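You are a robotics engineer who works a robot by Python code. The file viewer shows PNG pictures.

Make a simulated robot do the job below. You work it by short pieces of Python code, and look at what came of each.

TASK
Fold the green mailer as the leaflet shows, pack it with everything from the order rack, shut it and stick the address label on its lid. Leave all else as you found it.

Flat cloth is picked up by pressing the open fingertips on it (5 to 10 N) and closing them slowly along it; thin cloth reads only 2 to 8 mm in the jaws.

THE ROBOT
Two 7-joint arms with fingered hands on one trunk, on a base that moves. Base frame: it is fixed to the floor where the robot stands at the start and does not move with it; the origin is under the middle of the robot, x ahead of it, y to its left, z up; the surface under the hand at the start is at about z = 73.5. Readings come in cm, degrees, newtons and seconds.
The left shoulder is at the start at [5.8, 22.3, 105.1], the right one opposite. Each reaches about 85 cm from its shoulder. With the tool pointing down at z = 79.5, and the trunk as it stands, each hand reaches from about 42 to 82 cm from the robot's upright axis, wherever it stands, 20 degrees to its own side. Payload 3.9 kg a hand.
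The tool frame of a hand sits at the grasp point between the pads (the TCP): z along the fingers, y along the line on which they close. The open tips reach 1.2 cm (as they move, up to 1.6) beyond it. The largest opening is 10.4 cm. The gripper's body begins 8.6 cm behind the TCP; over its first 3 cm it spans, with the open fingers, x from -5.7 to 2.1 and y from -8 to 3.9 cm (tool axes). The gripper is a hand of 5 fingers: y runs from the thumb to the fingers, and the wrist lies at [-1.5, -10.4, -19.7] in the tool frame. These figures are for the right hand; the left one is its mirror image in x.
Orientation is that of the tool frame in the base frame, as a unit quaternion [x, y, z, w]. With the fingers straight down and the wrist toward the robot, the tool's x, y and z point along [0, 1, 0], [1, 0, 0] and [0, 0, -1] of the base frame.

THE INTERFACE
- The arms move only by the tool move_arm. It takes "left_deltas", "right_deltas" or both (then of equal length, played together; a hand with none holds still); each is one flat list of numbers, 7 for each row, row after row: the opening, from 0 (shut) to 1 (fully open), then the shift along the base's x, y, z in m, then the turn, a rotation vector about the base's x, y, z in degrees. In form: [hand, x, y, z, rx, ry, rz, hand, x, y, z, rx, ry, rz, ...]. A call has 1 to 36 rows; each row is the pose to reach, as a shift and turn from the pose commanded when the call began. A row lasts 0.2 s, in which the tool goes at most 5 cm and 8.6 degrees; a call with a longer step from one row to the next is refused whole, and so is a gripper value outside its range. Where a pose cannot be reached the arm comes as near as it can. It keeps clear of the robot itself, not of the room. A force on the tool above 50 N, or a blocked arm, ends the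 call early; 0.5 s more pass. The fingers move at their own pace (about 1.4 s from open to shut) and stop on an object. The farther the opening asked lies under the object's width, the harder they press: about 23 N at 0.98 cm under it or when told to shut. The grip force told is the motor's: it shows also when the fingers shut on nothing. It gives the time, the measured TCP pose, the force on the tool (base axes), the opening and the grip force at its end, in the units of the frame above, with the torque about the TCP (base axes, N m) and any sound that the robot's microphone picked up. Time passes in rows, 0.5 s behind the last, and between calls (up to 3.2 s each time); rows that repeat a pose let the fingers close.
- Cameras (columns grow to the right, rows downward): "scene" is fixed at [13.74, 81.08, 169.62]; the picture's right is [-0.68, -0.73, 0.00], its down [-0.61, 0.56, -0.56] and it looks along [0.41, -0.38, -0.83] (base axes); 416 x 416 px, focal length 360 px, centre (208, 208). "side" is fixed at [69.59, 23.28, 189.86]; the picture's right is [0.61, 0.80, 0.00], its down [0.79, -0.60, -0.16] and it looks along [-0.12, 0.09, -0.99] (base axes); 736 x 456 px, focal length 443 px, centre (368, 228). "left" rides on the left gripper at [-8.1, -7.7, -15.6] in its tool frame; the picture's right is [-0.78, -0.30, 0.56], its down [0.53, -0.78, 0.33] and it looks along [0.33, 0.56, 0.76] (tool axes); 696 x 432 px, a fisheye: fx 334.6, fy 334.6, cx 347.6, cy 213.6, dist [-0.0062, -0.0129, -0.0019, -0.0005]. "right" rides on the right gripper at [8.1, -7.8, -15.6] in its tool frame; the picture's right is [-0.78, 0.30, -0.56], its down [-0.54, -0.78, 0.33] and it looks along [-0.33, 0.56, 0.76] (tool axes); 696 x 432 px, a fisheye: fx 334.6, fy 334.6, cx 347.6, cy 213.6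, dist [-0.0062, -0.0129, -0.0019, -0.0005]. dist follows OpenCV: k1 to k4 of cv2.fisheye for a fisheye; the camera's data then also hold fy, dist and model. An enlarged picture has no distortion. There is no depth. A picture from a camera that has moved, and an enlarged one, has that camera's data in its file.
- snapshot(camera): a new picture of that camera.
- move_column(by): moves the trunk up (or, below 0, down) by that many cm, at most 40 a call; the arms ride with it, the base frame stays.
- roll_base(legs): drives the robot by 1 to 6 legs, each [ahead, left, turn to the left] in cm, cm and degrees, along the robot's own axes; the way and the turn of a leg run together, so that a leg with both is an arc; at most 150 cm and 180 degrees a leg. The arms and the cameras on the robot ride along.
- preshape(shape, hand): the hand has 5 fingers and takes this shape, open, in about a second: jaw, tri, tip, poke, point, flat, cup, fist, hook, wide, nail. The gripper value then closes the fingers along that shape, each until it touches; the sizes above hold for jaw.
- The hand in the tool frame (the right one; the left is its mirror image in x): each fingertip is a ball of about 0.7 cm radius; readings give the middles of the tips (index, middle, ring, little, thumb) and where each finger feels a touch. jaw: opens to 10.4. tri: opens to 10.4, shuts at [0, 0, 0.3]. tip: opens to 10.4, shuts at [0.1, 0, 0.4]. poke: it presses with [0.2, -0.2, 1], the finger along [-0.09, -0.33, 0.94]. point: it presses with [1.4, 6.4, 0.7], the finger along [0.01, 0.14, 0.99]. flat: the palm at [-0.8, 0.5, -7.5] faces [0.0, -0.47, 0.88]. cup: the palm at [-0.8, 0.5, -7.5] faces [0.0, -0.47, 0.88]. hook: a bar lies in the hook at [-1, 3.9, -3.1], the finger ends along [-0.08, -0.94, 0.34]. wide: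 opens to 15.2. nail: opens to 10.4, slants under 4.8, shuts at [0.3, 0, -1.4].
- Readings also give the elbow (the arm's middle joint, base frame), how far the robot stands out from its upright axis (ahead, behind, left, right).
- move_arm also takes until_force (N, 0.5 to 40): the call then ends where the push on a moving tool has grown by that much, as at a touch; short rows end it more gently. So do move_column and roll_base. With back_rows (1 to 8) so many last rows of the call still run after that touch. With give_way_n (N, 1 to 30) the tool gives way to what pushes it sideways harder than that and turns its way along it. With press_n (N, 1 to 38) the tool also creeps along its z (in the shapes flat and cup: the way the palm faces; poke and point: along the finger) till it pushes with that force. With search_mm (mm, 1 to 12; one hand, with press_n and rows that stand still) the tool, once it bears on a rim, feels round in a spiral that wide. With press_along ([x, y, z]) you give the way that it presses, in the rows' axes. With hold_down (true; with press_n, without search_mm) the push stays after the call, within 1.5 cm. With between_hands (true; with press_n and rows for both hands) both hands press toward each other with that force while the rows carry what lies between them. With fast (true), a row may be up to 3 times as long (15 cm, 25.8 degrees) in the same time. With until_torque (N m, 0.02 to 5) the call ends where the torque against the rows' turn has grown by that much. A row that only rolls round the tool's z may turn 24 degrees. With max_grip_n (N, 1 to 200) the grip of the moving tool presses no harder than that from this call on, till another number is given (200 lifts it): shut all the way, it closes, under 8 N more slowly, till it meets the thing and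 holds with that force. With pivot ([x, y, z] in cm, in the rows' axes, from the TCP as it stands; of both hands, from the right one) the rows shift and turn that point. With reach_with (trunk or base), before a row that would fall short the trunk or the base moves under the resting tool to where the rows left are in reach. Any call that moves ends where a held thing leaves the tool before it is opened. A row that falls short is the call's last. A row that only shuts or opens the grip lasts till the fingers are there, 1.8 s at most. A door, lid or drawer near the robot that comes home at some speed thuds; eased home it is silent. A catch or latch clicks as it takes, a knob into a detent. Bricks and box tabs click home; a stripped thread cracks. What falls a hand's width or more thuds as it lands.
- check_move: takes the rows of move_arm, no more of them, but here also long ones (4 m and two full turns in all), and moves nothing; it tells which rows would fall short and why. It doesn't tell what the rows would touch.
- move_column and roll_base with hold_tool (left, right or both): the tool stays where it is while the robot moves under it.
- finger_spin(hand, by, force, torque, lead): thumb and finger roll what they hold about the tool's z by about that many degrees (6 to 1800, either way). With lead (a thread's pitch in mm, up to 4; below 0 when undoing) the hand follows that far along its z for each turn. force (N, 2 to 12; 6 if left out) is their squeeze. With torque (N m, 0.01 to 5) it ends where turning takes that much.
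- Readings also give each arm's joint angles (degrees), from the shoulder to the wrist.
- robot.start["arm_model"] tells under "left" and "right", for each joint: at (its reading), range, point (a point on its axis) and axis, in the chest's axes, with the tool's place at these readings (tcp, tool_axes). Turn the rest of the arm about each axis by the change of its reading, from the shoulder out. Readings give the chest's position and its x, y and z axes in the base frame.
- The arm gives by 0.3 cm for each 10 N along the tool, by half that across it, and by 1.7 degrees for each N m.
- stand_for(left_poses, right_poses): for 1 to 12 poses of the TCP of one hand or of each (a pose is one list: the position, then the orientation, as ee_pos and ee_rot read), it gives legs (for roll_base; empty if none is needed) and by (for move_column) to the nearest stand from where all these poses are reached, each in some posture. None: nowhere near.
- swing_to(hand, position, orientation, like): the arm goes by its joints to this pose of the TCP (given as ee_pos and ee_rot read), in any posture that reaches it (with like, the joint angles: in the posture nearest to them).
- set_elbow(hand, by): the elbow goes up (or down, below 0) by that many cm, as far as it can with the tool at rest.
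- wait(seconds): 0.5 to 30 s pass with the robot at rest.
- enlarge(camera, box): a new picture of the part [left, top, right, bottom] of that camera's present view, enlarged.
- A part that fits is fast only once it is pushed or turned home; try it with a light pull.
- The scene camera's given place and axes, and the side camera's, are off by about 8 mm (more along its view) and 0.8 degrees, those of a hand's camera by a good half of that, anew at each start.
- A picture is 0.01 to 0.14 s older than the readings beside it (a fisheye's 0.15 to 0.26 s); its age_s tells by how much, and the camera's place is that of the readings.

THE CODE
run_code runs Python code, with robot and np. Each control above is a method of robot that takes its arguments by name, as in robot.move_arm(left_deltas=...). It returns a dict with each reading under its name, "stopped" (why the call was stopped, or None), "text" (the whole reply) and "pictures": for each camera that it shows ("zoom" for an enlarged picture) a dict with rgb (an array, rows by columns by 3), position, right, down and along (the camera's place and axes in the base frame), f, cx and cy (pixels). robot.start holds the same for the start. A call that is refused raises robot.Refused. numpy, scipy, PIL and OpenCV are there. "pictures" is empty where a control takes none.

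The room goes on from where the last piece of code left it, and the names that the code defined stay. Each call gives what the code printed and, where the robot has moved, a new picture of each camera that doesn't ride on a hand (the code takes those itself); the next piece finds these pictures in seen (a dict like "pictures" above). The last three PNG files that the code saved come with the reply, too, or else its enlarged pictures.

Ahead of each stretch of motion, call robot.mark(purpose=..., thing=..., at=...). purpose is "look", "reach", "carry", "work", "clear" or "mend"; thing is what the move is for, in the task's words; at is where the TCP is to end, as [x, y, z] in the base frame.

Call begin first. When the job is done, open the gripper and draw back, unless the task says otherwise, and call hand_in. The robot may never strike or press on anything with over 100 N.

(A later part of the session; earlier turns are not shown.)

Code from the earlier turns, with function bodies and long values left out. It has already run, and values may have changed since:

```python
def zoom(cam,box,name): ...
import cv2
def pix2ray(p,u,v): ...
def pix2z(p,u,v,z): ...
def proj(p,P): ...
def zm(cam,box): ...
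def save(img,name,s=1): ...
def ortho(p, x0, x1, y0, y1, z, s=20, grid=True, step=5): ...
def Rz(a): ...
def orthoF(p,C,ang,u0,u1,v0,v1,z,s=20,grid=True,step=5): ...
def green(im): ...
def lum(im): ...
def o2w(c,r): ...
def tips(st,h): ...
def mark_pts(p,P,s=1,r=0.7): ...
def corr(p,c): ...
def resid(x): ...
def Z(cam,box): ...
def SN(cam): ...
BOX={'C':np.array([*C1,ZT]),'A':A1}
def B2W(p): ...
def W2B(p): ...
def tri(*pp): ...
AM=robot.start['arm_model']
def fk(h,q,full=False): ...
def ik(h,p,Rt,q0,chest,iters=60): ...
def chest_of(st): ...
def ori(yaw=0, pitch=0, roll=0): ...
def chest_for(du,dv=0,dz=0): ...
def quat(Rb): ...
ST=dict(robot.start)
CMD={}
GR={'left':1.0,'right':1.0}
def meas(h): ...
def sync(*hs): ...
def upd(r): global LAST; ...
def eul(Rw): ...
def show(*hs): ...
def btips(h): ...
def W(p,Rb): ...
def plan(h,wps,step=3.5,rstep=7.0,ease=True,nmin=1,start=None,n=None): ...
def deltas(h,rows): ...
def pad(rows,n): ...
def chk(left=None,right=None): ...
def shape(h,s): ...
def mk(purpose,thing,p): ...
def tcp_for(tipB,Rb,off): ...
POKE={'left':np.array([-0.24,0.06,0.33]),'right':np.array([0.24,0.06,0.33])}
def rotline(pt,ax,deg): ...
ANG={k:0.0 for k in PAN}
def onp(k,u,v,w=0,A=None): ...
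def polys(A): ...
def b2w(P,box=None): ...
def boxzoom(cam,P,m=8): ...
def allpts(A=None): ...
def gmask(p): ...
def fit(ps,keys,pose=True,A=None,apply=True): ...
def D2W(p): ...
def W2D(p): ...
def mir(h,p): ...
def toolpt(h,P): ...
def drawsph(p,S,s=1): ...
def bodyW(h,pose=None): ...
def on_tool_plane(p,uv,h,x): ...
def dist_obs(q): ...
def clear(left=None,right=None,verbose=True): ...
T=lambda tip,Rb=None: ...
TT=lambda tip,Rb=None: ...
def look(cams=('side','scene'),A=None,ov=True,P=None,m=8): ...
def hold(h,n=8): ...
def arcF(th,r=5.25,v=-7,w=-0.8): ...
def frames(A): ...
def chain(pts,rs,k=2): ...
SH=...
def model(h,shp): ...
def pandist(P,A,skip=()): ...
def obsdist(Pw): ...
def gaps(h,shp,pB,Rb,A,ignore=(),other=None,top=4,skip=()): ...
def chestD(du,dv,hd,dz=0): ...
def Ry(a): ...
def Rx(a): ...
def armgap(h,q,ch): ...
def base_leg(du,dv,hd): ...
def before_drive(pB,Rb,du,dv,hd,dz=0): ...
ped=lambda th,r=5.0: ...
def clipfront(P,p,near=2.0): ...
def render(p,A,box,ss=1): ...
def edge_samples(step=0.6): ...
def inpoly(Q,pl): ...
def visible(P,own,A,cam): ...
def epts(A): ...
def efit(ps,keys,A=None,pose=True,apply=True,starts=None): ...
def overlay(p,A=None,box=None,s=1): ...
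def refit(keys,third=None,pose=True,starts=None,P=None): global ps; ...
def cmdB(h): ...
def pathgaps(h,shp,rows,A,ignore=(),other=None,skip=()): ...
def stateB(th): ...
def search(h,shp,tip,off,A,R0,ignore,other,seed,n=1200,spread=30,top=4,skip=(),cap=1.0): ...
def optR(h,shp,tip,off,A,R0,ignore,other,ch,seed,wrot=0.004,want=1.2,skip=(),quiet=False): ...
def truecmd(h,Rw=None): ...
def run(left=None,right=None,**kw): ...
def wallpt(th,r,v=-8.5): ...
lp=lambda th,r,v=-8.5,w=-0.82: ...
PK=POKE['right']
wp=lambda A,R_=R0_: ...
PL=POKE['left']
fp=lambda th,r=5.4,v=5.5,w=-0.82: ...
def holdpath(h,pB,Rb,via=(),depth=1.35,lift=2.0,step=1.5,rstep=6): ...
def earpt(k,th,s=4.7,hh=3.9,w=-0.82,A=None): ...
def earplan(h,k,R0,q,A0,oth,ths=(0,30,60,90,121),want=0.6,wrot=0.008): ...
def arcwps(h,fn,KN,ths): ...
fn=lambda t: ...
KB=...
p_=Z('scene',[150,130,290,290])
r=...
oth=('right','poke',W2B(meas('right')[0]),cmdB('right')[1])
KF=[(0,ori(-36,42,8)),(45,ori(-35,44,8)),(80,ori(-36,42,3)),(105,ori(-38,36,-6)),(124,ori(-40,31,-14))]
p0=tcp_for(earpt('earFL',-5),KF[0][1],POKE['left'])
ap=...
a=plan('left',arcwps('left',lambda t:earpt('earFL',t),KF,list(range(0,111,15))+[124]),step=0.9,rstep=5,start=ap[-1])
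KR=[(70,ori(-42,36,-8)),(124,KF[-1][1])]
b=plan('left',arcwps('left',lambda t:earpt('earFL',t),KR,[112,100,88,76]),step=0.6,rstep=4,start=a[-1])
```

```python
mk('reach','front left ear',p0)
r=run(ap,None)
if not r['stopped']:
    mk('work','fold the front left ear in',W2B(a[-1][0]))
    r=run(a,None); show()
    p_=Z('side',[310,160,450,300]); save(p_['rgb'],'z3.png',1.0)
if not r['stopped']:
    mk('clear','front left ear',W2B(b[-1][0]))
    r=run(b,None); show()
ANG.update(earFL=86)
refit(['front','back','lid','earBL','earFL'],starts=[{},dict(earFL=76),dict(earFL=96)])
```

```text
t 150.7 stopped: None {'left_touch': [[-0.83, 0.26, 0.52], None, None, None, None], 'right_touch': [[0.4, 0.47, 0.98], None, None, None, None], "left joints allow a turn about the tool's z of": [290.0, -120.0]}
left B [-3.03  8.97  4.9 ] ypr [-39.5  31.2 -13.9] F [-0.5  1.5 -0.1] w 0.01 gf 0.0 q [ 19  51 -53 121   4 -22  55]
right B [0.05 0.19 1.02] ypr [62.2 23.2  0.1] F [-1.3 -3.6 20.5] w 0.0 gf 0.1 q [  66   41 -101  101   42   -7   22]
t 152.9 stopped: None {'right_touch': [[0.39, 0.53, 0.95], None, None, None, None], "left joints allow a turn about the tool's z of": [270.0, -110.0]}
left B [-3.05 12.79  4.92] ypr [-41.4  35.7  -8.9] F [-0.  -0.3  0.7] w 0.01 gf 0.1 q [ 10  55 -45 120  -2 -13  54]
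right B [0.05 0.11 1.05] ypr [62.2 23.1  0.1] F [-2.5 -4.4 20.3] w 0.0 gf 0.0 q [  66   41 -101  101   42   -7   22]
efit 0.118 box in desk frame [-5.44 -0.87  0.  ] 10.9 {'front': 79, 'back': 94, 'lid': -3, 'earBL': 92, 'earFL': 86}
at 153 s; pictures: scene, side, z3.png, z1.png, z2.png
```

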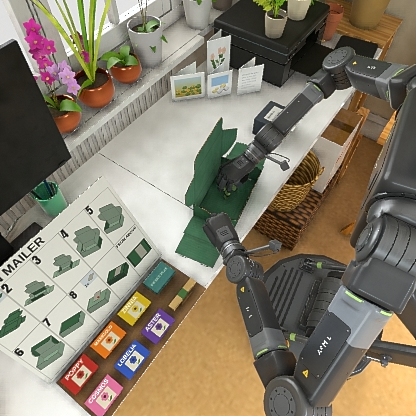

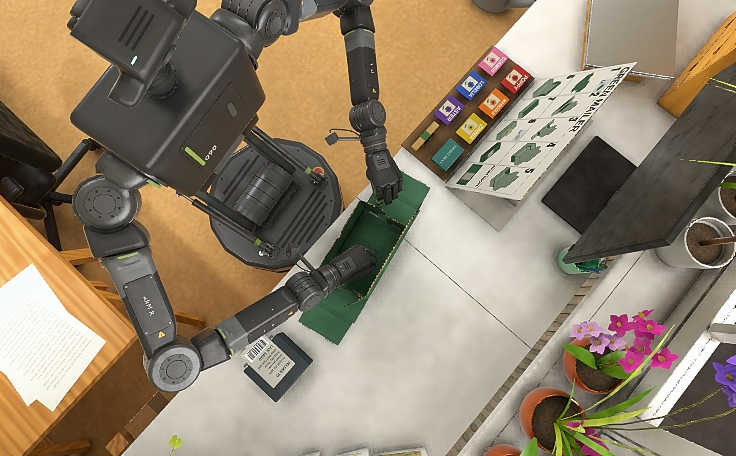

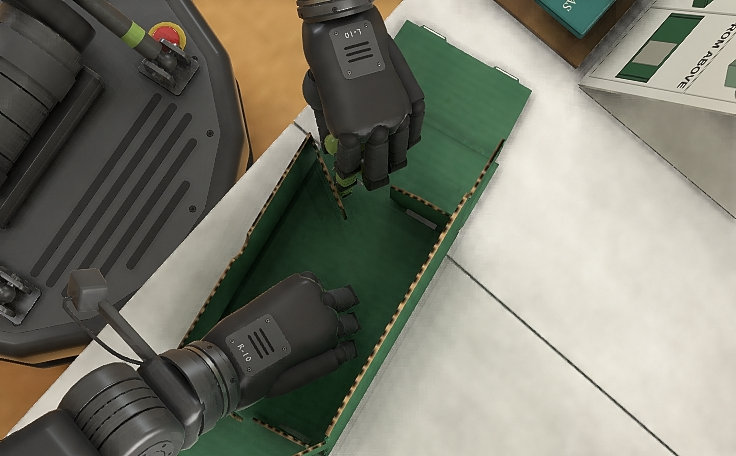

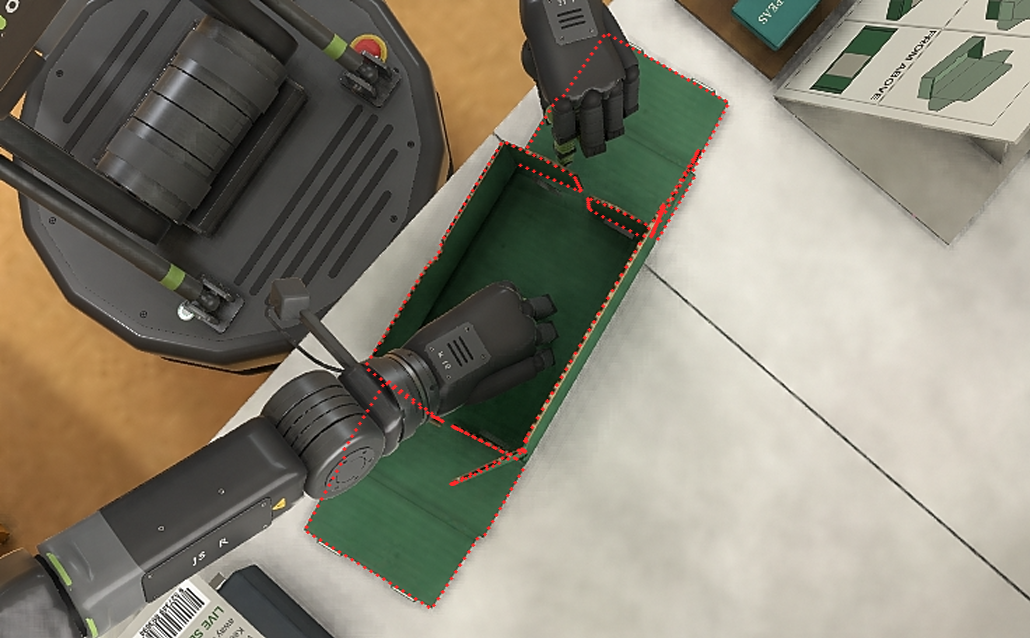

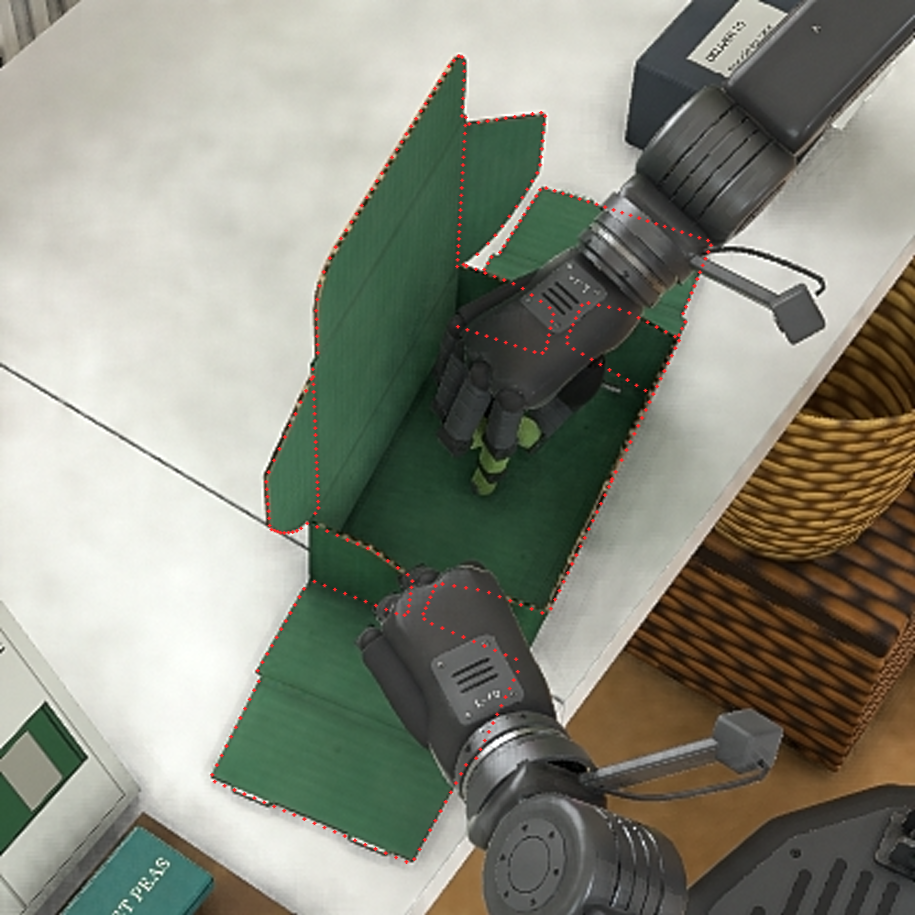

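```python
ANG.update(front=79.5,back=93,lid=-2.5)
c=b2w(np.array([[-6.07,24.44,0.2],[-6.75,17.5,0.2],[-6.68,10.85,0.2]])); print([W2D(x).round(2) for x in c])
p_=Z('scene',[180,225,240,285]); im=p_['rgb'].copy()
for v in np.arange(8,30,1.0):
    uv=proj(p_,D2W(np.array([-17.5,v,0]))[None])[0]; cv2.circle(im,(int(uv[0]),int(uv[1])),1,(255,0,0),-1)
for x in c:
    uv=proj(p_,x[None])[0]; cv2.circle(im,(int(uv[0]),int(uv[1])),2,(0,0,255),-1)
save(im,'z1.png',1.6)
save(SN('left')['rgb'],'z2.png',1.4)
print(POKE,PK,PL)
```

```text
[array([-16.02,  21.98,   0.2 ]), array([-15.38,  15.04,   0.2 ]), array([-14.05,   8.52,   0.2 ])]
{'left': array([-0.24,  0.06,  0.33]), 'right': array([0.24, 0.06, 0.33])} [0.24 0.06 0.33] [-0.24  0.06  0.33]
at 153 s; pictures: z1.png, z2.png
```

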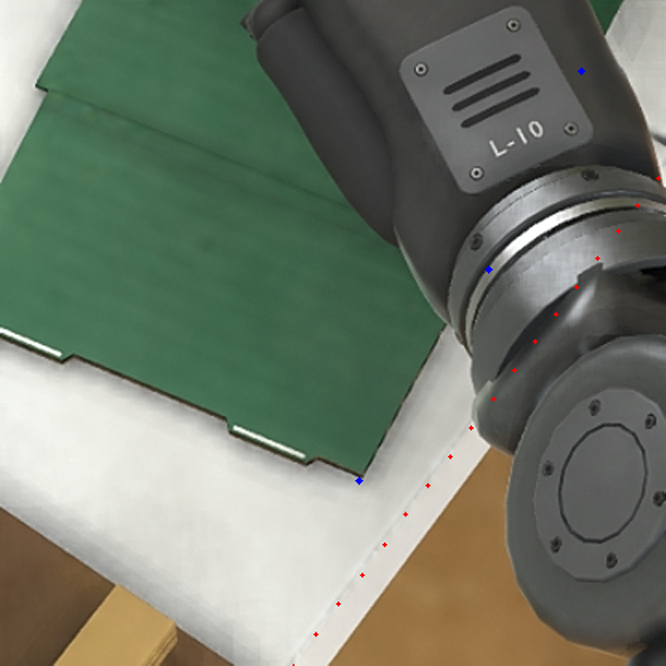

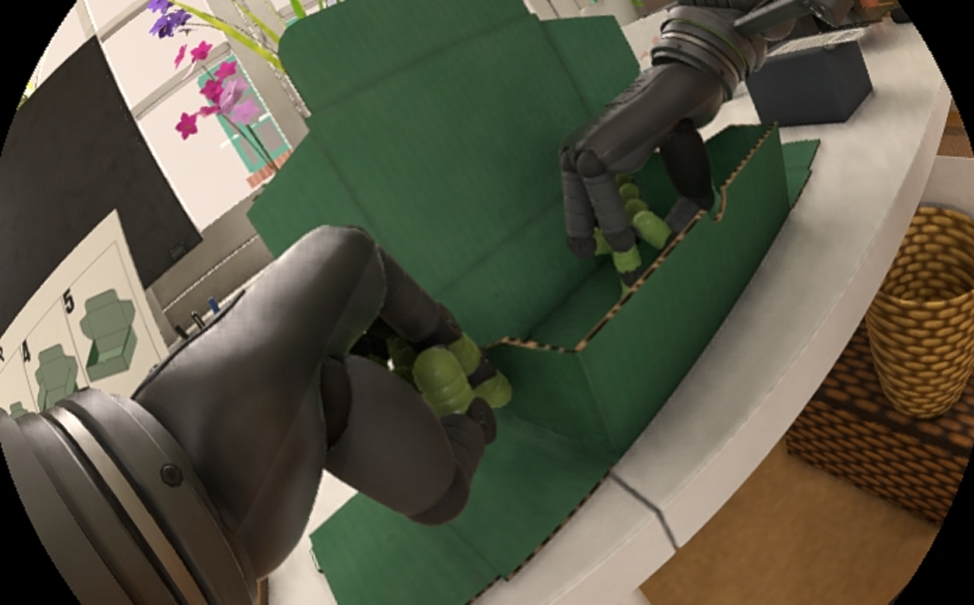

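```python
Rd=ori(-30,42,0); pd=tcp_for(np.array([-2.5,15.5,0.87]),Rd,POKE['left'])
print(gaps('left','poke',pd,Rd,ANG,('i6','i5','i4')))
l1=plan('left',[((-2.8,14.6,3.2),ori(-35,40,-3)),(pd+[0,0,0.3],Rd)],step=1.3,rstep=5)
l2=plan('left',[(pd+[0,0,-0.85],Rd)],step=0.45,start=l1[-1],ease=False)
l3=plan('left',[(pd+[-3.9,0,-0.85],Rd)],step=0.6,start=l2[-1])
pr=W2B(meas('right')[0]); Rr=cmdB('right')[1]; Rr2=ori(62,16,0)
r1=[(*CMD['right'],GR['right'])]*len(l1)
r2=plan('right',[(pr+[0,0,0.7],Rr)],step=0.7,ease=False,n=len(l2))
r3=plan('right',[(pr+[-3.7,-1.8,0.9],Rr2)],start=r2[-1],n=len(l3))
print(len(l1),len(l2),len(l3)); clear(l1+l2+l3,r1+r2+r3)
print(gaps('right','poke',pr+[0.2,-1.8,0.9],Rr2,ANG,('i6','i5','i4')))
mk('reach','left side panel of the mailer',pd)
r=run(l1+l2,r1+r2); show()
if not r['stopped'] and 6<ST['left_force'][2]<20 if 'left_force' in ST else False:
    mk('work','draw the mailer so its left panel overhangs the desk edge',W2B(l3[-1][0]))
    r=run(l3,r3); show()
else: print([k for k in ST if 'force' in k])
```

```text
[(0.85, 'desk', 't2'), (0.94, 'sideL', 't4'), (1.13, 'spineL', 't4'), (1.25, 'innerL', 't3')]
6 3 9
left end q [-21.  33. -20. 117. -27.  -4.  47.] elbow D [-62.  32.  14.] ikerr 0.0
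right end q [ 65.  45. -97. 110.  45. -20.  18.] elbow D [-19. -46.  28.] ikerr 0.0
near: {('left', 'desk'): (3.0, 8, 9)} arms (15.8, 0, 5, 5)
[(1.1, 'back', 'l2'), (1.11, 'lid', 'l2'), (2.87, 'earFR', 'b9'), (3.17, 'wingR', 'b4')]
t 155.2 stopped: None {'left_touch': [[-0.19, -0.11, 0.72], None, None, None, None], "left joints allow a turn about the tool's z of": [270.0, -50.0], "right joints allow a turn about the tool's z of": [140.0, -280.0]}
left B [-2.58 15.78  0.86] ypr [-29.7  42.7  -0.1] F [-3.2  0.3 11. ] w 0.01 gf 0.1 q [-13  35 -23 114 -24  -6  48]
right B [-0.07  0.19  1.59] ypr [62.1 21.9 -0. ] F [-0.6  0.  -0.7] w 0.0 gf 0.1 q [  68   41 -102  102   43   -9   22]
['left_wrist_force', 'left_grasp_force', 'right_wrist_force', 'right_grasp_force', 'left_mean force', 'right_mean force']
at 155 s; pictures: scene, side
```

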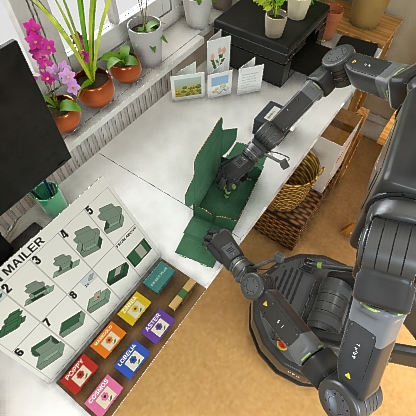

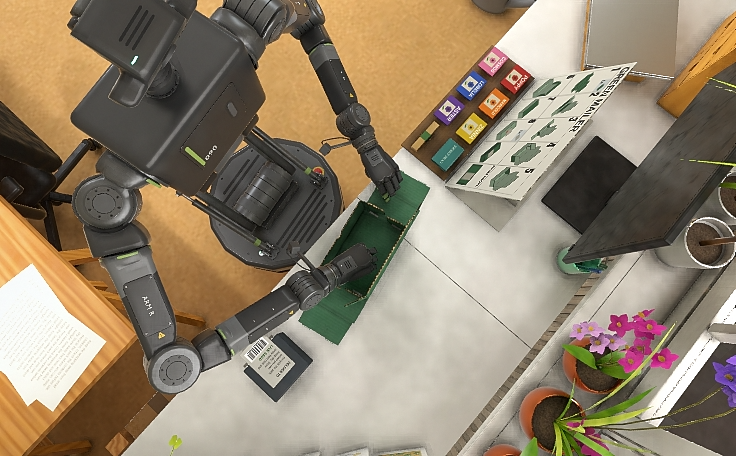

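```python
mk('work','draw the mailer so its left panel overhangs the desk edge',W2B(l3[-1][0]))
r=run(l3,r3); show()
BOX0=dict(BOX); BOX['C']=BOX['C']+Rz(BOX['A'])@np.array([-3.2,0,0]); BOX['A']+=2
refit([]); refit(['front','back','lid'])
c=b2w(np.array([[-6.07,24.44,0.2],[-6.75,17.5,0.2],[-6.68,10.85,0.2]])); print([W2D(x).round(2) for x in c])
```

```text
t 157.6 stopped: None {'left_touch': [[-0.27, -0.13, 0.72], None, None, None, None], "left joints allow a turn about the tool's z of": [270.0, -50.0], "right joints allow a turn about the tool's z of": [120.0, -20.0]}
left B [-6.26 15.81  0.75] ypr [-29.7  42.8  -0.1] F [ 3.8  1.6 12.8] w 0.01 gf 0.1 q [-21  32 -19 118 -26  -4  45]
right B [-3.75 -1.81  1.99] ypr [61.9 16.1 -0.1] F [0.5 0.4 0.4] w 0.0 gf 0.0 q [  67   46 -101  111   41  -18   23]
efit 0.129 box in desk frame [-7.62 -1.17  0.  ] 16.0 {}
efit 0.124 box in desk frame [-7.58 -1.2   0.  ] 16.1 {'front': 79, 'back': 96, 'lid': -6}
[array([-20.17,  20.61,   0.2 ]), array([-18.91,  13.75,   0.2 ]), array([-17.  ,   7.38,   0.2 ])]
at 158 s; pictures: scene, side, z1.png, z2.png
```

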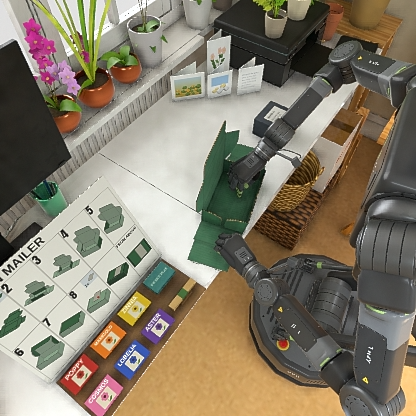

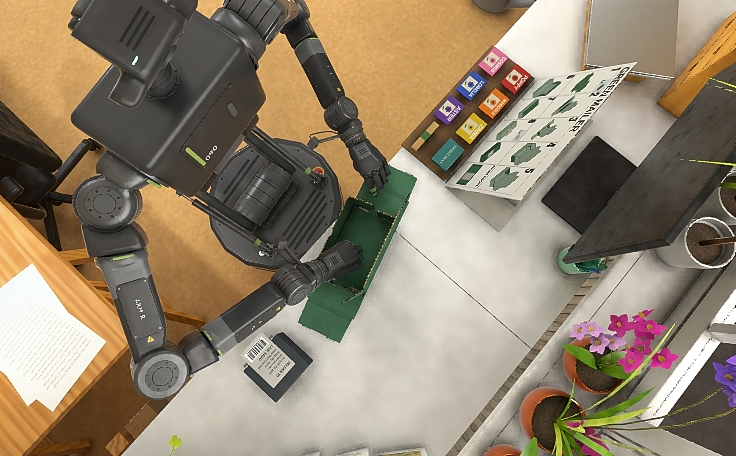

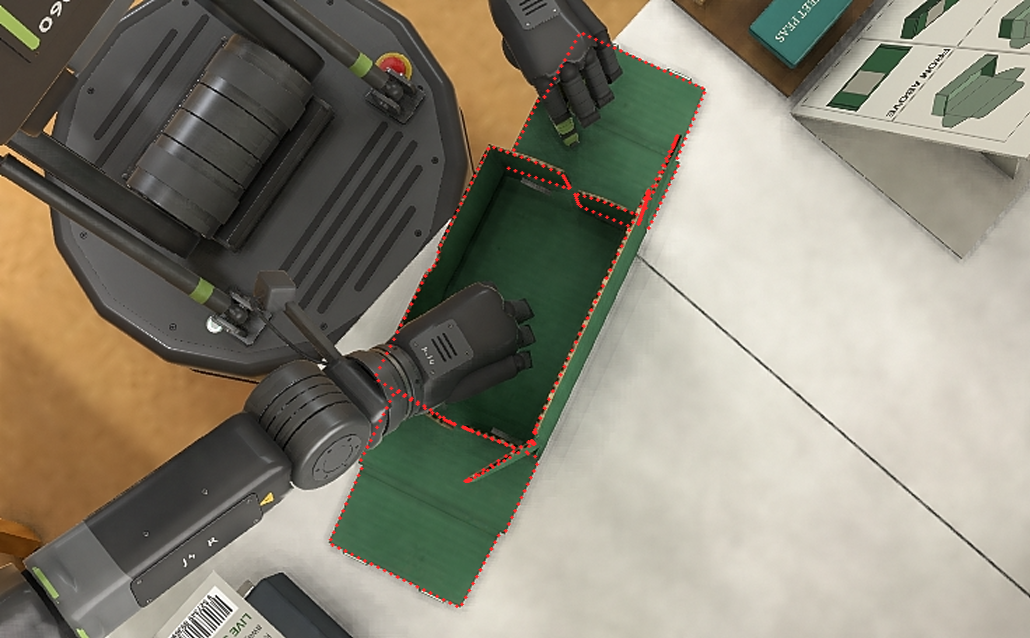

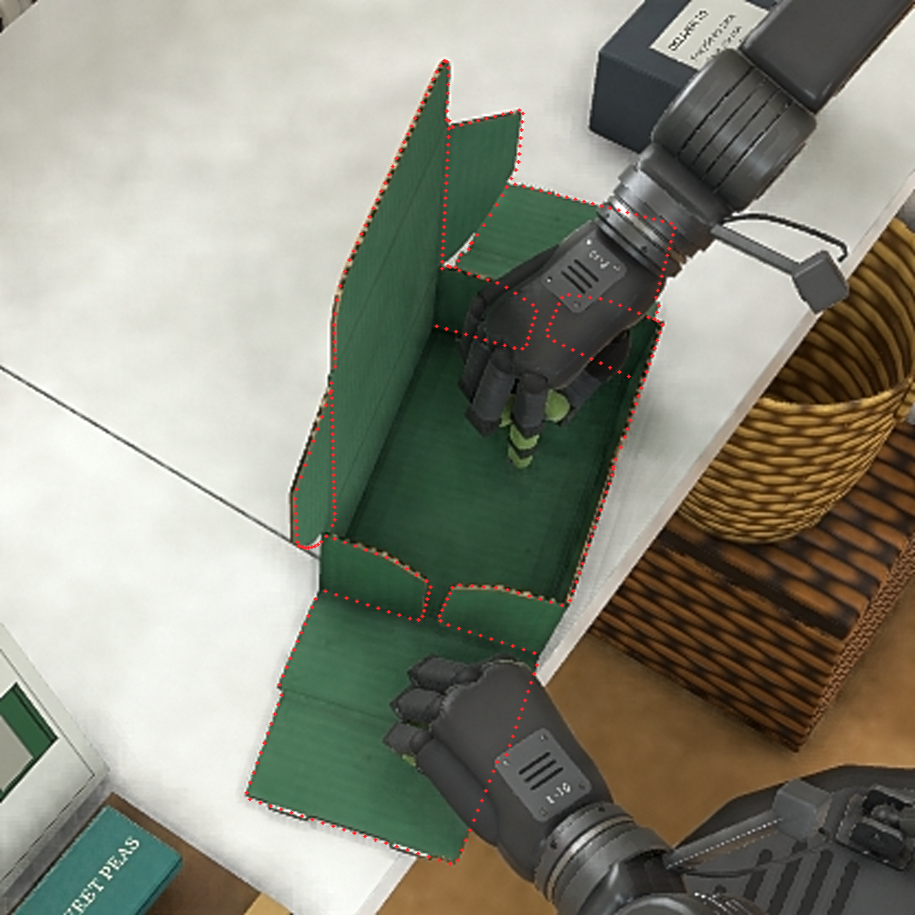

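```python
ANG.update(back=93,lid=-2.5)
JO=np.array([[0.6,5.9,0.3],[-1.1,5.9,0.4],[-2.8,6,0],[-4.3,5.7,-1.9],[0,-6,0.2]]); JS=np.array([[0.6,0.7,0.4],[-1.1,0.7,0.4],[-2.7,0.8,0],[-4.2,1,-1.2],[0,-0.8,0.3]])
def jtips(g): return JS+(JO-JS)*g
def mkjaw(g):
    T=jtips(g); M={}
    for k,t,L in zip('imrlt',T,(8.95,8.95,8.6,7.6,10.5)):
        b0=SH['nail'][k][0][0]; c=np.linalg.norm(t-b0); sag=np.sqrt(3*c*max(L-c,0.05)/8); d=(t-b0)/c
        n=np.array([0,d[2],-d[1]]); n/=np.linalg.norm(n); n*=(-1 if k=='t' else 1)
        fr=(0,.21,.42,.59,.76,.88,1) if k=='t' else (0,.25,.5,.64,.78,.89,1); sg=(0,.5,1,.9,.75,.38,0)
        M[k]=[(b0+d*c*f+n*sag*s,r[1]) for f,s,r in zip(fr,sg,SH['nail'][k])]
    key='jaw%.2f'%g; SH[key]=M; return key
def JF(h,g,i=0): return mir(h,jtips(g)[i])
ch=chest_of(ST); qL=np.array(ST['left_joint angles']); qR=np.array(ST['right_joint angles']); show()
# holder
for R_ in (ori(60,16,0),ori(55,15,0)):
  for u in (0,1.0,1.6):
    ph=tcp_for(np.array([u,-2.0,0.85]),R_,POKE['right']); print(u,gaps('right','poke',ph,R_,ANG,('i6','i5','i4')))
Rh=ori(58,16,0); ph=tcp_for(np.array([1.5,-2.0,0.85]),Rh,POKE['right']); oth=('right','poke',ph,Rh)
g=0.55; J=mkjaw(g)
def spt(th,u,vf=23.0,w=-0.82,phi=0,side='L'):
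    s=1 if side=='L' else -1
    return onp('inner'+side,u,s*vf,w,dict(ANG,**{'side'+side:th,'spine'+side:phi/2,'inner'+side:phi/2}))
q=qL
for th,u,R_ in ((0,-5.0,(-15,68,0)),(10,-4.9,(-17,66,0)),(20,-4.6,(-22,62,0)),(35,-4,(-35,58,0)),(50,-3.2,(-50,53,0)),(70,-2.5,(-70,48,0)),(88,-2,(-85,44,0))):
    Rb=ori(*R_); tip=spt(th,u); pB=tcp_for(tip,Rb,JF('left',g)); q,ep,er,pts=ik('left',*W(pB,Rb),q,ch,80)
    print(th,W2D(B2W(tip)).round(1),gaps('left',J,pB,Rb,dict(ANG,sideL=th),(),oth),q.round(),round(ep,1),armgap('left',q,ch)[0])
```

```text
t 157.6 stopped: None {'left_touch': [[-0.27, -0.13, 0.72], None, None, None, None], "left joints allow a turn about the tool's z of": [270.0, -50.0], "right joints allow a turn about the tool's z of": [120.0, -20.0]}
left B [-2.66 16.03  0.75] ypr [-34.9  42.8  -0.1] F [ 3.9  1.3 12.8] w 0.01 gf 0.1 q [-21  32 -19 118 -26  -4  45]
right B [-1.76 -1.74  1.99] ypr [56.7 16.1 -0.1] F [0.5 0.4 0.4] w 0.0 gf 0.0 q [  67   46 -101  111   41  -18   23]
0 [(1.29, 'back', 'l2'), (1.31, 'lid', 'l1'), (2.02, 'earFR', 'b9'), (2.64, 'floor', 't4')]
1.0 [(0.29, 'back', 'l2'), (0.31, 'lid', 'l1'), (2.24, 'earFR', 'b9'), (2.31, 'wingR', 'b4')]
1.6 [(-0.31, 'back', 'l2'), (-0.29, 'lid', 'l1'), (1.81, 'wingR', 'b4'), (2.37, 'earFR', 'b9')]
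0 [(1.39, 'back', 'l2'), (1.45, 'lid', 'l1'), (2.34, 'earFR', 'b2'), (2.69, 'floor', 'i3')]
1.0 [(0.39, 'back', 'l2'), (0.45, 'lid', 'l1'), (2.5, 'earFR', 'b2'), (2.69, 'floor', 'i3')]
1.6 [(-0.21, 'back', 'l2'), (-0.15, 'lid', 'l1'), (2.26, 'wingR', 'b4'), (2.67, 'earFR', 'b2')]
0 [-18.7  19.5  -0.7] [(-0.77, 'innerL', 'i5'), (0.53, 'desk', 'm6'), (4.12, 'spineL', 'i5'), (4.34, 'rack', 'l6')] [-29.  -8.  15.  91. -29.  53.  26.] 0.0 (20.3, 'desk')
10 [-18.6  19.5   1.4] [(-0.77, 'innerL', 'i5'), (1.04, 'desk', 'm6'), (4.12, 'rack', 'l6'), (4.17, 'spineL', 'i6')] [-32.  -5.  13.  98. -30.  47.  30.] 0.0 (20.1, 'desk')
20 [-18.2  19.2   3.5] [(-0.75, 'innerL', 'i5'), (2.8, 'desk', 'm6'), (3.92, 'rack', 'l6'), (4.17, 'spineL', 'i6')] [-35.   2.  10. 107. -32.  38.  37.] 0.0 (19.7, 'desk')
35 [-17.3  18.1   6.4] [(-0.6, 'innerL', 'i5'), (2.63, 'desk', 't6'), (4.17, 'spineL', 'i6'), (4.76, 'sideL', 'i6')] [-34.  19.   5. 113. -34.  31.  50.] 0.0 (17.3, 'rack')
50 [-16.   16.5   8.9] [(-0.5, 'innerL', 'i4'), (2.96, 'desk', 't6'), (4.17, 'spineL', 'i6'), (4.76, 'sideL', 'i6')] [-29.  39.  -1. 116. -35.  28.  64.] 0.0 (13.7, 'rack')
70 [-14.3  13.3  11.2] [(-0.0, 'innerL', 'i5'), (4.17, 'spineL', 'i6'), (4.76, 'sideL', 'i6'), (5.02, 'wingL', 'l6')] [ -8.  56. -17. 112. -36.  34.  78.] 0.0 (9.3, 'rack')
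88 [-12.8   9.9  12.2] [(0.02, 'innerL', 'i6'), (2.69, 'wingL', 'l3'), (4.15, 'spineL', 'm6'), (4.58, 'lid', 'l6')] [ 17.  56. -35. 106. -43.  44.  89.] 0.0 (8.6, 'rack')
at 158 s; pictures: none, as the robot has not moved
```

```python
def rollpose(h,phi,zT,gapT=0.05,uT=-1.3,d=4.8,vb=0.0,th=90,yaw=90):
    side='L' if h=='left' else 'R'; s=1 if side=='L' else -1
    F=spt(th,0,18.1+d,-0.8,phi,side); F=np.array([abs(F[1]),F[2]]); T=np.array([11.65+gapT,zT])
    dv=F-T; D=np.linalg.norm(dv); g=float(np.clip((D-1.5)/10.4,0,1)); t=jtips(g)
    pitch=np.degrees(np.arctan2(dv[1],-dv[0]))+np.degrees(np.arctan2(t[1,2]-t[4,2],D))
    Rb=ori(-s*yaw,pitch,0); pB=np.array([uT,s*(F[0]+vb),F[1]])-Rb@mir(h,t[1]*[0,1,1])
    return pB,Rb,g,pitch
def AS(th,phi,side='L'): return dict(ANG,**{'side'+side:th,'spine'+side:phi/2,'inner'+side:phi/2})
for phi,zT,gp in ((0,7.0,5.3),(20,6.6,3.6),(45,6.0,2.0),(70,5.2,0.8),(90,4.5,0.2),(120,3.8,0.0),(150,3.0,0),(165,2.6,0),(180,2.2,0)):
    pB,Rb,g_,pt=rollpose('left',phi,zT,gp); q,ep,er,pts=ik('left',*W(pB,Rb),q,ch,80)
    print(phi,pB.round(1),round(pt),round(g_,2),gaps('left',mkjaw(g_),pB,Rb,AS(90,phi),('m6','m5','i6','i5','t6','r6','r5'),oth,4),q.round(),round(ep,1),armgap('left',q,ch)[0])
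print(AM['left']['range'] if 'range' in AM['left'] else AM['left'].keys())
```

```text
0 [-1.3 14.5  9.8] 45 0.57 [(0.62, 'innerL', 'm4'), (2.27, 'wingL', 'l2'), (3.85, 'lid', 'l6'), (5.8, 'spineL', 'l6')] [ 20.  53. -36. 101. -42.  52.  88.] 0.0 (7.7, 'rack')
20 [-1.3 12.8  9.6] 47 0.6 [(1.29, 'innerL', 'm4'), (2.14, 'wingL', 'l1'), (2.85, 'lid', 'l6'), (4.64, 'earFL', 't5')] [ 21.  51. -37. 100. -43.  51.  87.] 0.0 (7.0, 'rack')
45 [-1.3 10.9  8.9] 43 0.61 [(1.81, 'innerL', 'm4'), (1.93, 'wingL', 'b7'), (2.4, 'lid', 'l4'), (2.94, 'earFL', 't5')] [ 25.  50. -42. 102. -48.  47.  92.] 0.0 (7.6, 'rack')
70 [-1.3  9.5  7.7] 37 0.59 [(1.63, 'earFL', 't5'), (1.76, 'wingL', 'b7'), (1.84, 'sideL', 't5'), (1.93, 'innerL', 'l6')] [ 31.  50. -49. 103. -56.  42. 101.] 0.0 (8.7, 'rack')
90 [-1.3  8.9  6.5] 30 0.54 [(0.96, 'earFL', 't5'), (1.18, 'sideL', 't5'), (1.67, 'spineL', 't5'), (1.72, 'innerL', 'l6')] [ 36.  50. -56. 105. -65.  40. 110.] 0.0 (10.0, 'rack')
120 [-1.3  8.8  4.9] 16 0.44 [(0.59, 'earFL', 't5'), (0.8, 'sideL', 't5'), (1.38, 'innerL', 'l6'), (1.72, 'spineL', 't5')] [ 50.  50. -70. 107. -85.  40. 134.] 0.0 (13.5, 'rack')
150 [-1.3  9.4  3.4] 4 0.29 [(0.41, 'earFL', 't5'), (0.61, 'sideL', 't5'), (0.94, 'innerL', 'l6'), (1.59, 'spineL', 't3')] [ 57.  46. -77. 108. -98.  48. 150.] 0.0 (15.7, 'rack')
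165 [-1.3  9.9  2.8] -1 0.18 [(0.32, 'earFL', 't5'), (0.52, 'sideL', 't5'), (0.69, 'innerL', 'l6'), (1.34, 'spineL', 't3')] [  59.   45.  -78.  108. -102.   52.  154.] 0.0 (16.2, 'rack')
180 [-1.3 10.5  2.4] -4 0.07 [(0.25, 'earFL', 't5'), (0.37, 'innerL', 'l6'), (0.44, 'sideL', 't5'), (0.6, 'earBL', 'l6')] [  59.   44.  -78.  108. -104.   54.  155.] 0.0 (16.3, 'rack')
[[-66.0, 170.0], [-23.0, 147.0], [-147.0, 147.0], [2.0, 144.0], [-164.0, 164.0], [-115.0, 115.0], [-172.0, 172.0]]
at 158 s; pictures: none, as the robot has not moved
```

```python
Rh=ori(58,16,0); ph=tcp_for(np.array([1.7,-2.0,0.85]),Rh,POKE['right'])
r1=plan('right',[(ph+[-1.0,0,0.7],Rh),(ph+[-0.9,0,0.2],Rh)],step=0.8)
print(len(r1))
# the left keeps pressing while the right knuckles come to the wall
r2=plan('right',[(ph+[0,0,0.15],Rh),(ph+[0,0,-1.25],Rh)],step=0.5,start=r1[-1],ease=False)
mk('reach','hold the mailer floor down',ph)
r=run(None,r1+r2); show()
pl=W2B(meas('left')[0]); Rl=cmdB('left')[1]
l1=plan('left',[(pl+[0,0,0.8],Rl),((-6,18.5,4.5),ori(-27,52,0)),((-11.5,21.5,5.5),ori(-18,64,0))],step=2.0,rstep=6)
print(pathgaps('left','poke',l1[2:],ANG), gaps('left',mkjaw(1.0),np.array([-11.5,21.5,5.5]),ori(-18,64,0),ANG)); print(chk(l1,None)[:30])
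mk('reach','under the left side panel',W2B(l1[-1][0]))
r=run(l1,None); shape('left','jaw'); show()
refit(['front','back','lid'],starts=[{},dict(back=89,lid=-3)])
save(SN('left')['rgb'],'z3.png',1.4)
```

```text
6
t 160.5 stopped: None {'left_touch': [[-0.13, -0.11, 0.69], None, None, None, None], 'right_touch': [[0.49, 0.11, 0.91], None, None, [-5.24, 2.0, -4.28], None], "right joints allow a turn about the tool's z of": [140.0, -290.0]}
left B [-2.92 15.91  0.86] ypr [-35.   42.8  -0.1] F [ 1.  -2.  12.4] w 0.01 gf 0.0 q [-21  32 -19 118 -26  -4  46]
right B [ 2.01 -2.05  1.17] ypr [58.1 17.4  0. ] F [-1.9 -1.1 21.7] w 0.0 gf 0.0 q [  76   40 -111  101   52   -8   18]
[(2.64, 'sideL', 'i6', 0), (2.68, 'spineL', 'i6', 0), (2.82, 'innerL', 'i6', 0), (2.84, 'desk', 'i6', 0), (5.19, 'earFL', 'i3', 0)] [(6.85, 'innerL', 't6'), (7.73, 'sideL', 't6'), (7.73, 'spineL', 't6'), (8.83, 'desk', 't6')]
check: every row is in reach
left fingertips at the last pose, as now bent (base frame): [[37.4, 42.6, 78.9], [32.6, 42.9, 80.7], [31.5, 44.3, 80.7], [30.6, 45.4, 80.9], [33.4, 41.5, 80.5]]
every row is in reach
left fin
left jaw [[-0.54, 5.5, 0.41], [1.06, 5.33, 0.4], [2.77, 5.08, 0.15], [4.41, 4.96, -1.47], [-0.04, -5.65, 0.18]] 9.64
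t 164.2 stopped: None {'right_touch': [[0.51, 0.39, 1.02], None, None, None, None]}
left B [-11.51  21.47   5.58] ypr [-17.8  64.    0. ] F [-0.5  0.8 -0.8] w 9.64 gf 0.1 q [-47  -3   5 119 -26  37  26]
right B [ 1.84 -2.23  1.23] ypr [58.1 17.4  0.1] F [-8.  -5.5 24.5] w 0.0 gf 0.0 q [  77   40 -112  101   53   -8   17]
efit 0.114 box in desk frame [-7.7  -1.25  0.  ] 16.2 {'front': 79, 'back': 89, 'lid': -2}
at 164 s; pictures: scene, side, z1.png, z2.png, z3.png
```

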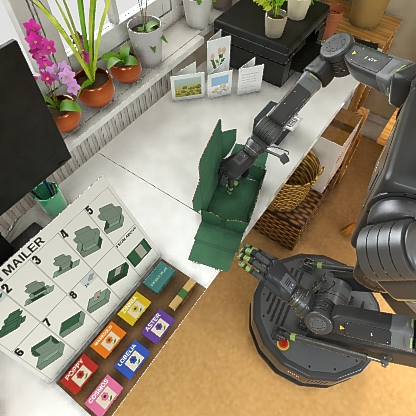

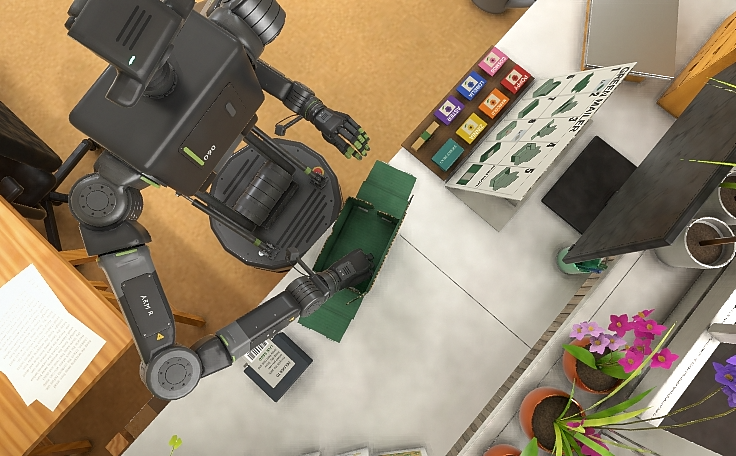

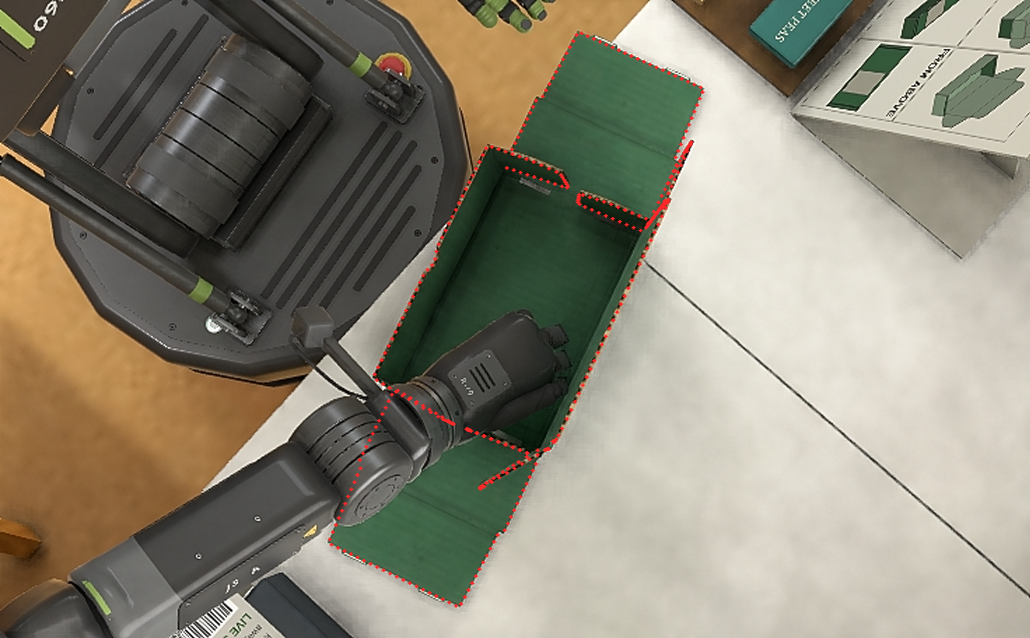

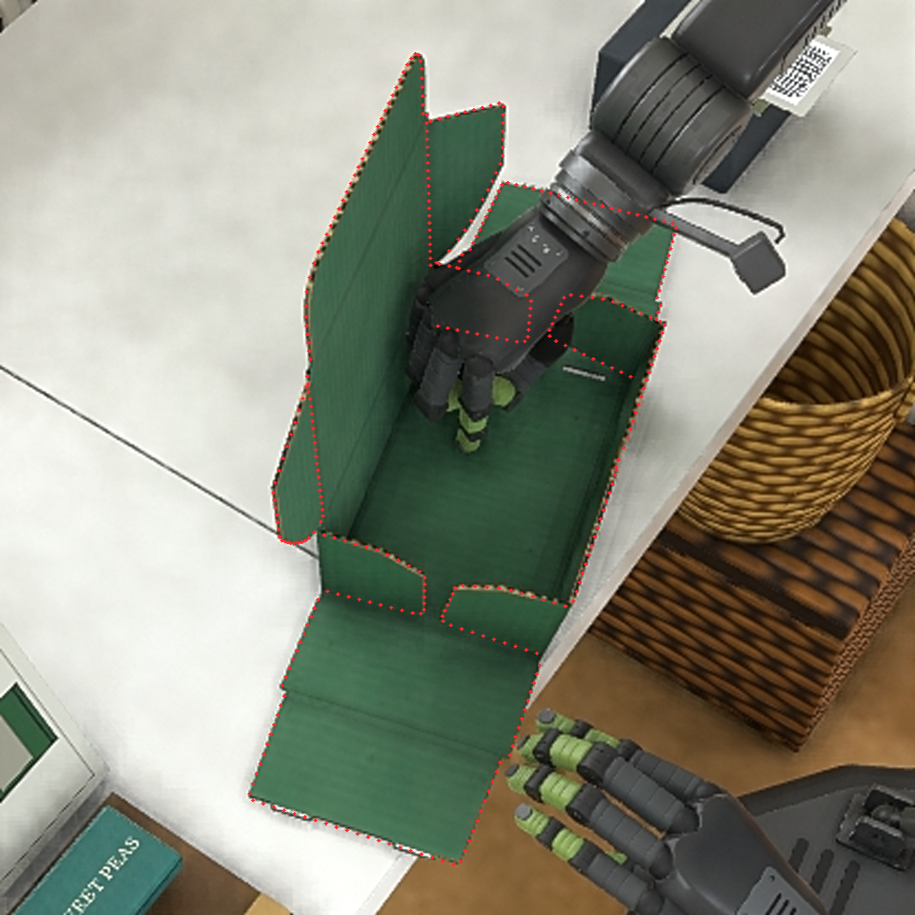

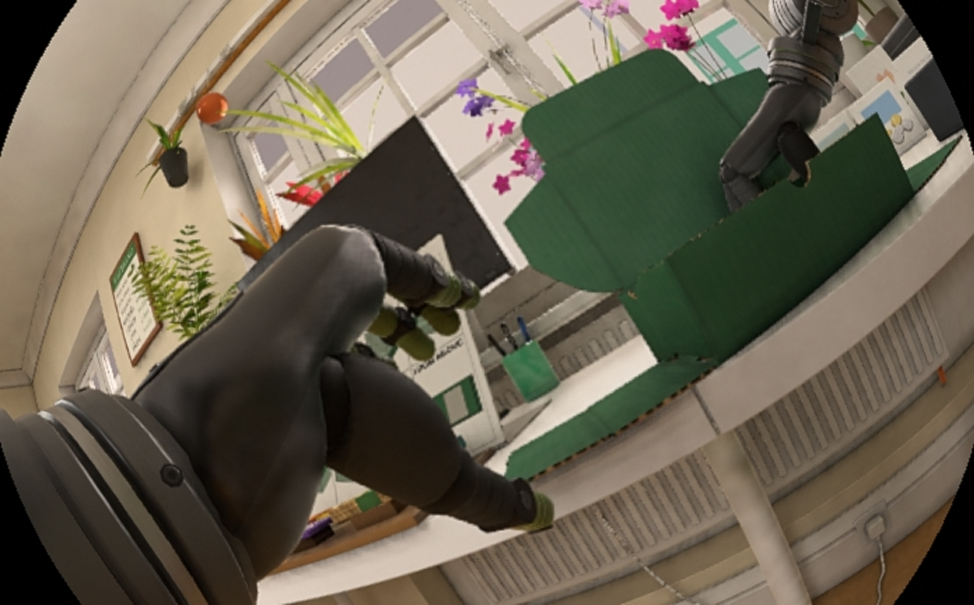

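```python
ch=chest_of(ST); qL=np.array(ST['left_joint angles']); oth=('right','poke',W2B(meas('right')[0]),cmdB('right')[1])
g=0.55; J=mkjaw(g); off=JF('left',g)
def wp(tip,R_): Rb=ori(*R_); return (tcp_for(np.array(tip,float),Rb,off),Rb,g)
ap=plan('left',[wp((-9.6,22.2,3.5),(-18,68,0)),wp((-8.6,22.6,-1.0),(-18,70,0)),wp((-7.0,22.7,-1.9),(-18,70,0)),wp((-5.1,22.7,-1.7),(-18,70,0))],step=1.8,rstep=6)
print(len(ap),pathgaps('left',J,ap[3:],ANG))
LIFT=[(0,-5.0,(-18,70,0)),(10,-4.8,(-19,68,0)),(20,-4.4,(-24,65,0)),(35,-3.8,(-38,60,0)),(50,-3.1,(-54,55,0)),(70,-2.4,(-74,49,0)),(84,-1.95,(-86,46,0))]
wl=[wp(spt(th,u,22.8),R_) for th,u,R_ in LIFT]
for (th,u,R_),w in zip(LIFT,wl): print(th,gaps('left',J,w[0],w[1],dict(ANG,sideL=th),(),oth,3))
li=plan('left',wl,step=1.5,rstep=6,start=ap[-1]); print(len(li)); clear(ap+li,None); print(chk(ap+li,None)[:200])
```

```text
10 [(-0.67, 'innerL', 'm4', 6), (0.62, 'desk', 'm6', 6), (3.96, 'spineL', 'i4', 6), (4.55, 'sideL', 'i4', 6), (4.65, 'rack', 'l6', 6)]
0 [(-0.75, 'innerL', 'm5'), (0.55, 'desk', 'm6'), (3.97, 'spineL', 'i6')]
10 [(-0.74, 'innerL', 'i5'), (0.99, 'desk', 'm6'), (3.97, 'spineL', 'i6')]
20 [(-0.7, 'innerL', 'i5'), (2.71, 'desk', 'm6'), (3.95, 'rack', 'l6')]
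35 [(-0.65, 'innerL', 'i4'), (2.24, 'desk', 't6'), (3.97, 'spineL', 'i6')]
50 [(-0.56, 'innerL', 'i4'), (2.53, 'desk', 't6'), (3.97, 'spineL', 'i6')]
70 [(0.02, 'innerL', 'i6'), (3.97, 'spineL', 'i6'), (4.56, 'sideL', 'i6')]
84 [(0.02, 'innerL', 'i6'), (3.52, 'wingL', 'l6'), (3.96, 'spineL', 'm6')]
16
left end q [ 21.  58. -42. 102. -32.  45.  79.] elbow D [-47.  44.  23.] ikerr 0.0
right end q [  70.   41. -103.   99.   64.  -13.    1.] elbow D [-17. -44.  29.] ikerr 0.0
near: {} arms (22.0, 25, 6, 5)
check: every row is in reach
left fingertips at the last pose, as now bent (base frame): [[50.1, 38.1, 86.8], [51.6, 39.0, 86.8], [52.7, 40.2, 86.8], [53.4, 42.1, 87.9], [46.4, 45.2, 78.8]]
every row is in reach
left fingertips at the last pose, as now bent (base frame): [[50.1, 38.1, 86.8], [51.6, 39.0, 86.8], [52.7, 40.2, 86.8], [53.4, 42.1, 87.9], [46.4, 45.2, 78.8]]
at 164 s; pictures: scene, side
```

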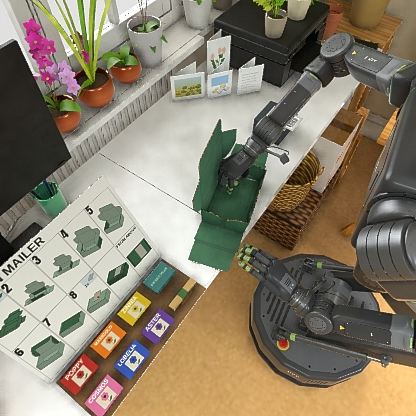

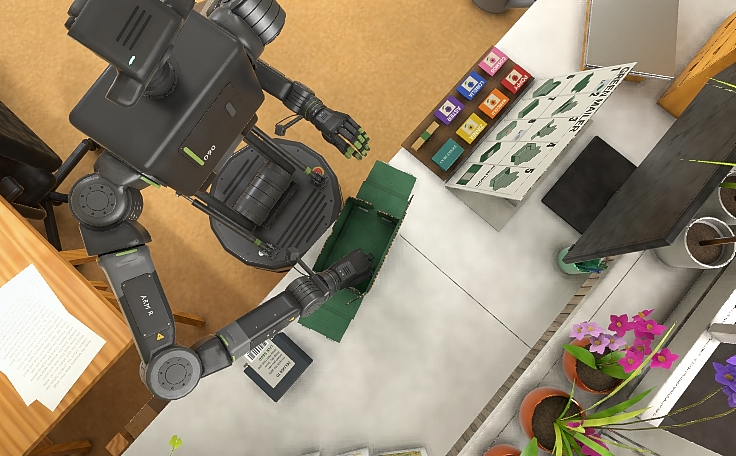

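```python
ap=plan('left',[wp((-9.6,22.2,3.5),(-18,70,0)),wp((-9.0,22.4,-1.2),(-18,75,0)),wp((-7.4,22.5,-2.8),(-18,77,0)),wp((-5.2,22.5,-2.6),(-18,77,0))],step=1.8,rstep=6)
print(len(ap),pathgaps('left',J,ap[3:],ANG))
LIFT=[(0,-5.1,(-18,77,0)),(10,-5.05,(-18,76,0)),(20,-5.0,(-21,73,0)),(35,-4.95,(-33,67,0)),(50,-4.8,(-50,60,0)),(62,-4.1,(-65,55,0)),(74,-3.0,(-78,50,0)),(84,-2.1,(-86,46,0))]
wl=[wp(spt(th,u,22.6),R_) for th,u,R_ in LIFT]
for (th,u,R_),w in zip(LIFT,wl): print(th,gaps('left',J,w[0],w[1],dict(ANG,sideL=th),(),oth,3))
li=plan('left',wl,step=1.5,rstep=6,start=ap[-1]); print(len(li)); clear(ap+li,None); c_=chk(ap+li,None)
if 'every row' in c_:
    mk('reach','under the left side panel',W2B(ap[-1][0]))
    r=run(ap,None); show(); print(ST['left_fingertips'] if 'left_fingertips' in ST else [k for k in ST if 'tip' in k]); print(btips('left'))
    save(SN('left')['rgb'],'z1.png',1.4); save(Z('side',[330,110,430,210])['rgb'],'z2.png',1.0)
```

```text
10 [(0.37, 'innerL', 'm4', 6), (0.65, 'desk', 'm6', 6), (4.04, 'spineL', 'i4', 6), (4.59, 'sideL', 'i4', 6), (5.19, 'rack', 'l6', 6)]
0 [(-0.75, 'innerL', 'm5'), (0.59, 'desk', 'm6'), (3.77, 'spineL', 'i6')]
10 [(-0.63, 'innerL', 'i5'), (1.1, 'desk', 'm6'), (3.77, 'spineL', 'i6')]
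20 [(-0.61, 'innerL', 'i5'), (2.67, 'desk', 't6'), (3.77, 'spineL', 'i6')]
35 [(-0.64, 'innerL', 'i4'), (2.7, 'desk', 't6'), (3.77, 'spineL', 'i6')]
50 [(-0.53, 'innerL', 'i4'), (3.01, 'desk', 't6'), (3.77, 'spineL', 'i6')]
62 [(-0.09, 'innerL', 'i4'), (3.71, 'desk', 't6'), (3.77, 'spineL', 'i6')]
74 [(0.02, 'innerL', 'i6'), (3.77, 'spineL', 'i6'), (4.37, 'sideL', 'i6')]
84 [(0.02, 'innerL', 'i6'), (3.65, 'wingL', 'l6'), (3.76, 'spineL', 'm6')]
18
left end q [ 20.  58. -42. 102. -33.  45.  79.] elbow D [-47.  44.  23.] ikerr 0.0
right end q [  69.   41. -102.   99.   65.  -13.    0.] elbow D [-17. -44.  29.] ikerr 0.0
near: {} arms (21.9, 27, 6, 5)
check: every row is in reach
left fingertips at the last pose, as now bent (base frame): [[50.0, 38.0, 86.6], [51.4, 38.9, 86.6], [52.6, 40.1, 86.6], [53.3, 42.1, 87.7], [46.3, 45.1, 78.6]]
t 166.9 stopped: None {'right_touch': [[0.42, 0.47, 1.01], None, None, None, None], "left joints allow a turn about the tool's z of": [300.0, -80.0]}
left B [-5.99 23.43 -5.98] ypr [-17.9  77.3   0. ] F [0.4 0.7 0.1] w 5.68 gf 0.1 q [-21  13 -12  73   9  68   0]
right B [ 1.99 -2.21  1.23] ypr [58.  17.4  0.1] F [-7.3 -5.7 24.5] w 0.0 gf 0.0 q [  77   40 -112  101   53   -8   17]
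[[-0.56, 3.48, 0.45], [1.07, 3.59, 0.43], [2.62, 3.55, 0.0], [4.27, 3.73, -1.24], [0.09, -3.62, 0.25]]
[[-5.01718989 22.53023907 -2.68365854]
 [-4.51221108 24.08005128 -2.57195122]
 [-4.44380704 25.6866799  -2.51658537]
 [-5.05079202 27.61632754 -2.06878049]
 [-6.48649511 23.68737365 -9.56658537]]
at 167 s; pictures: scene, side, z1.png, z2.png
```

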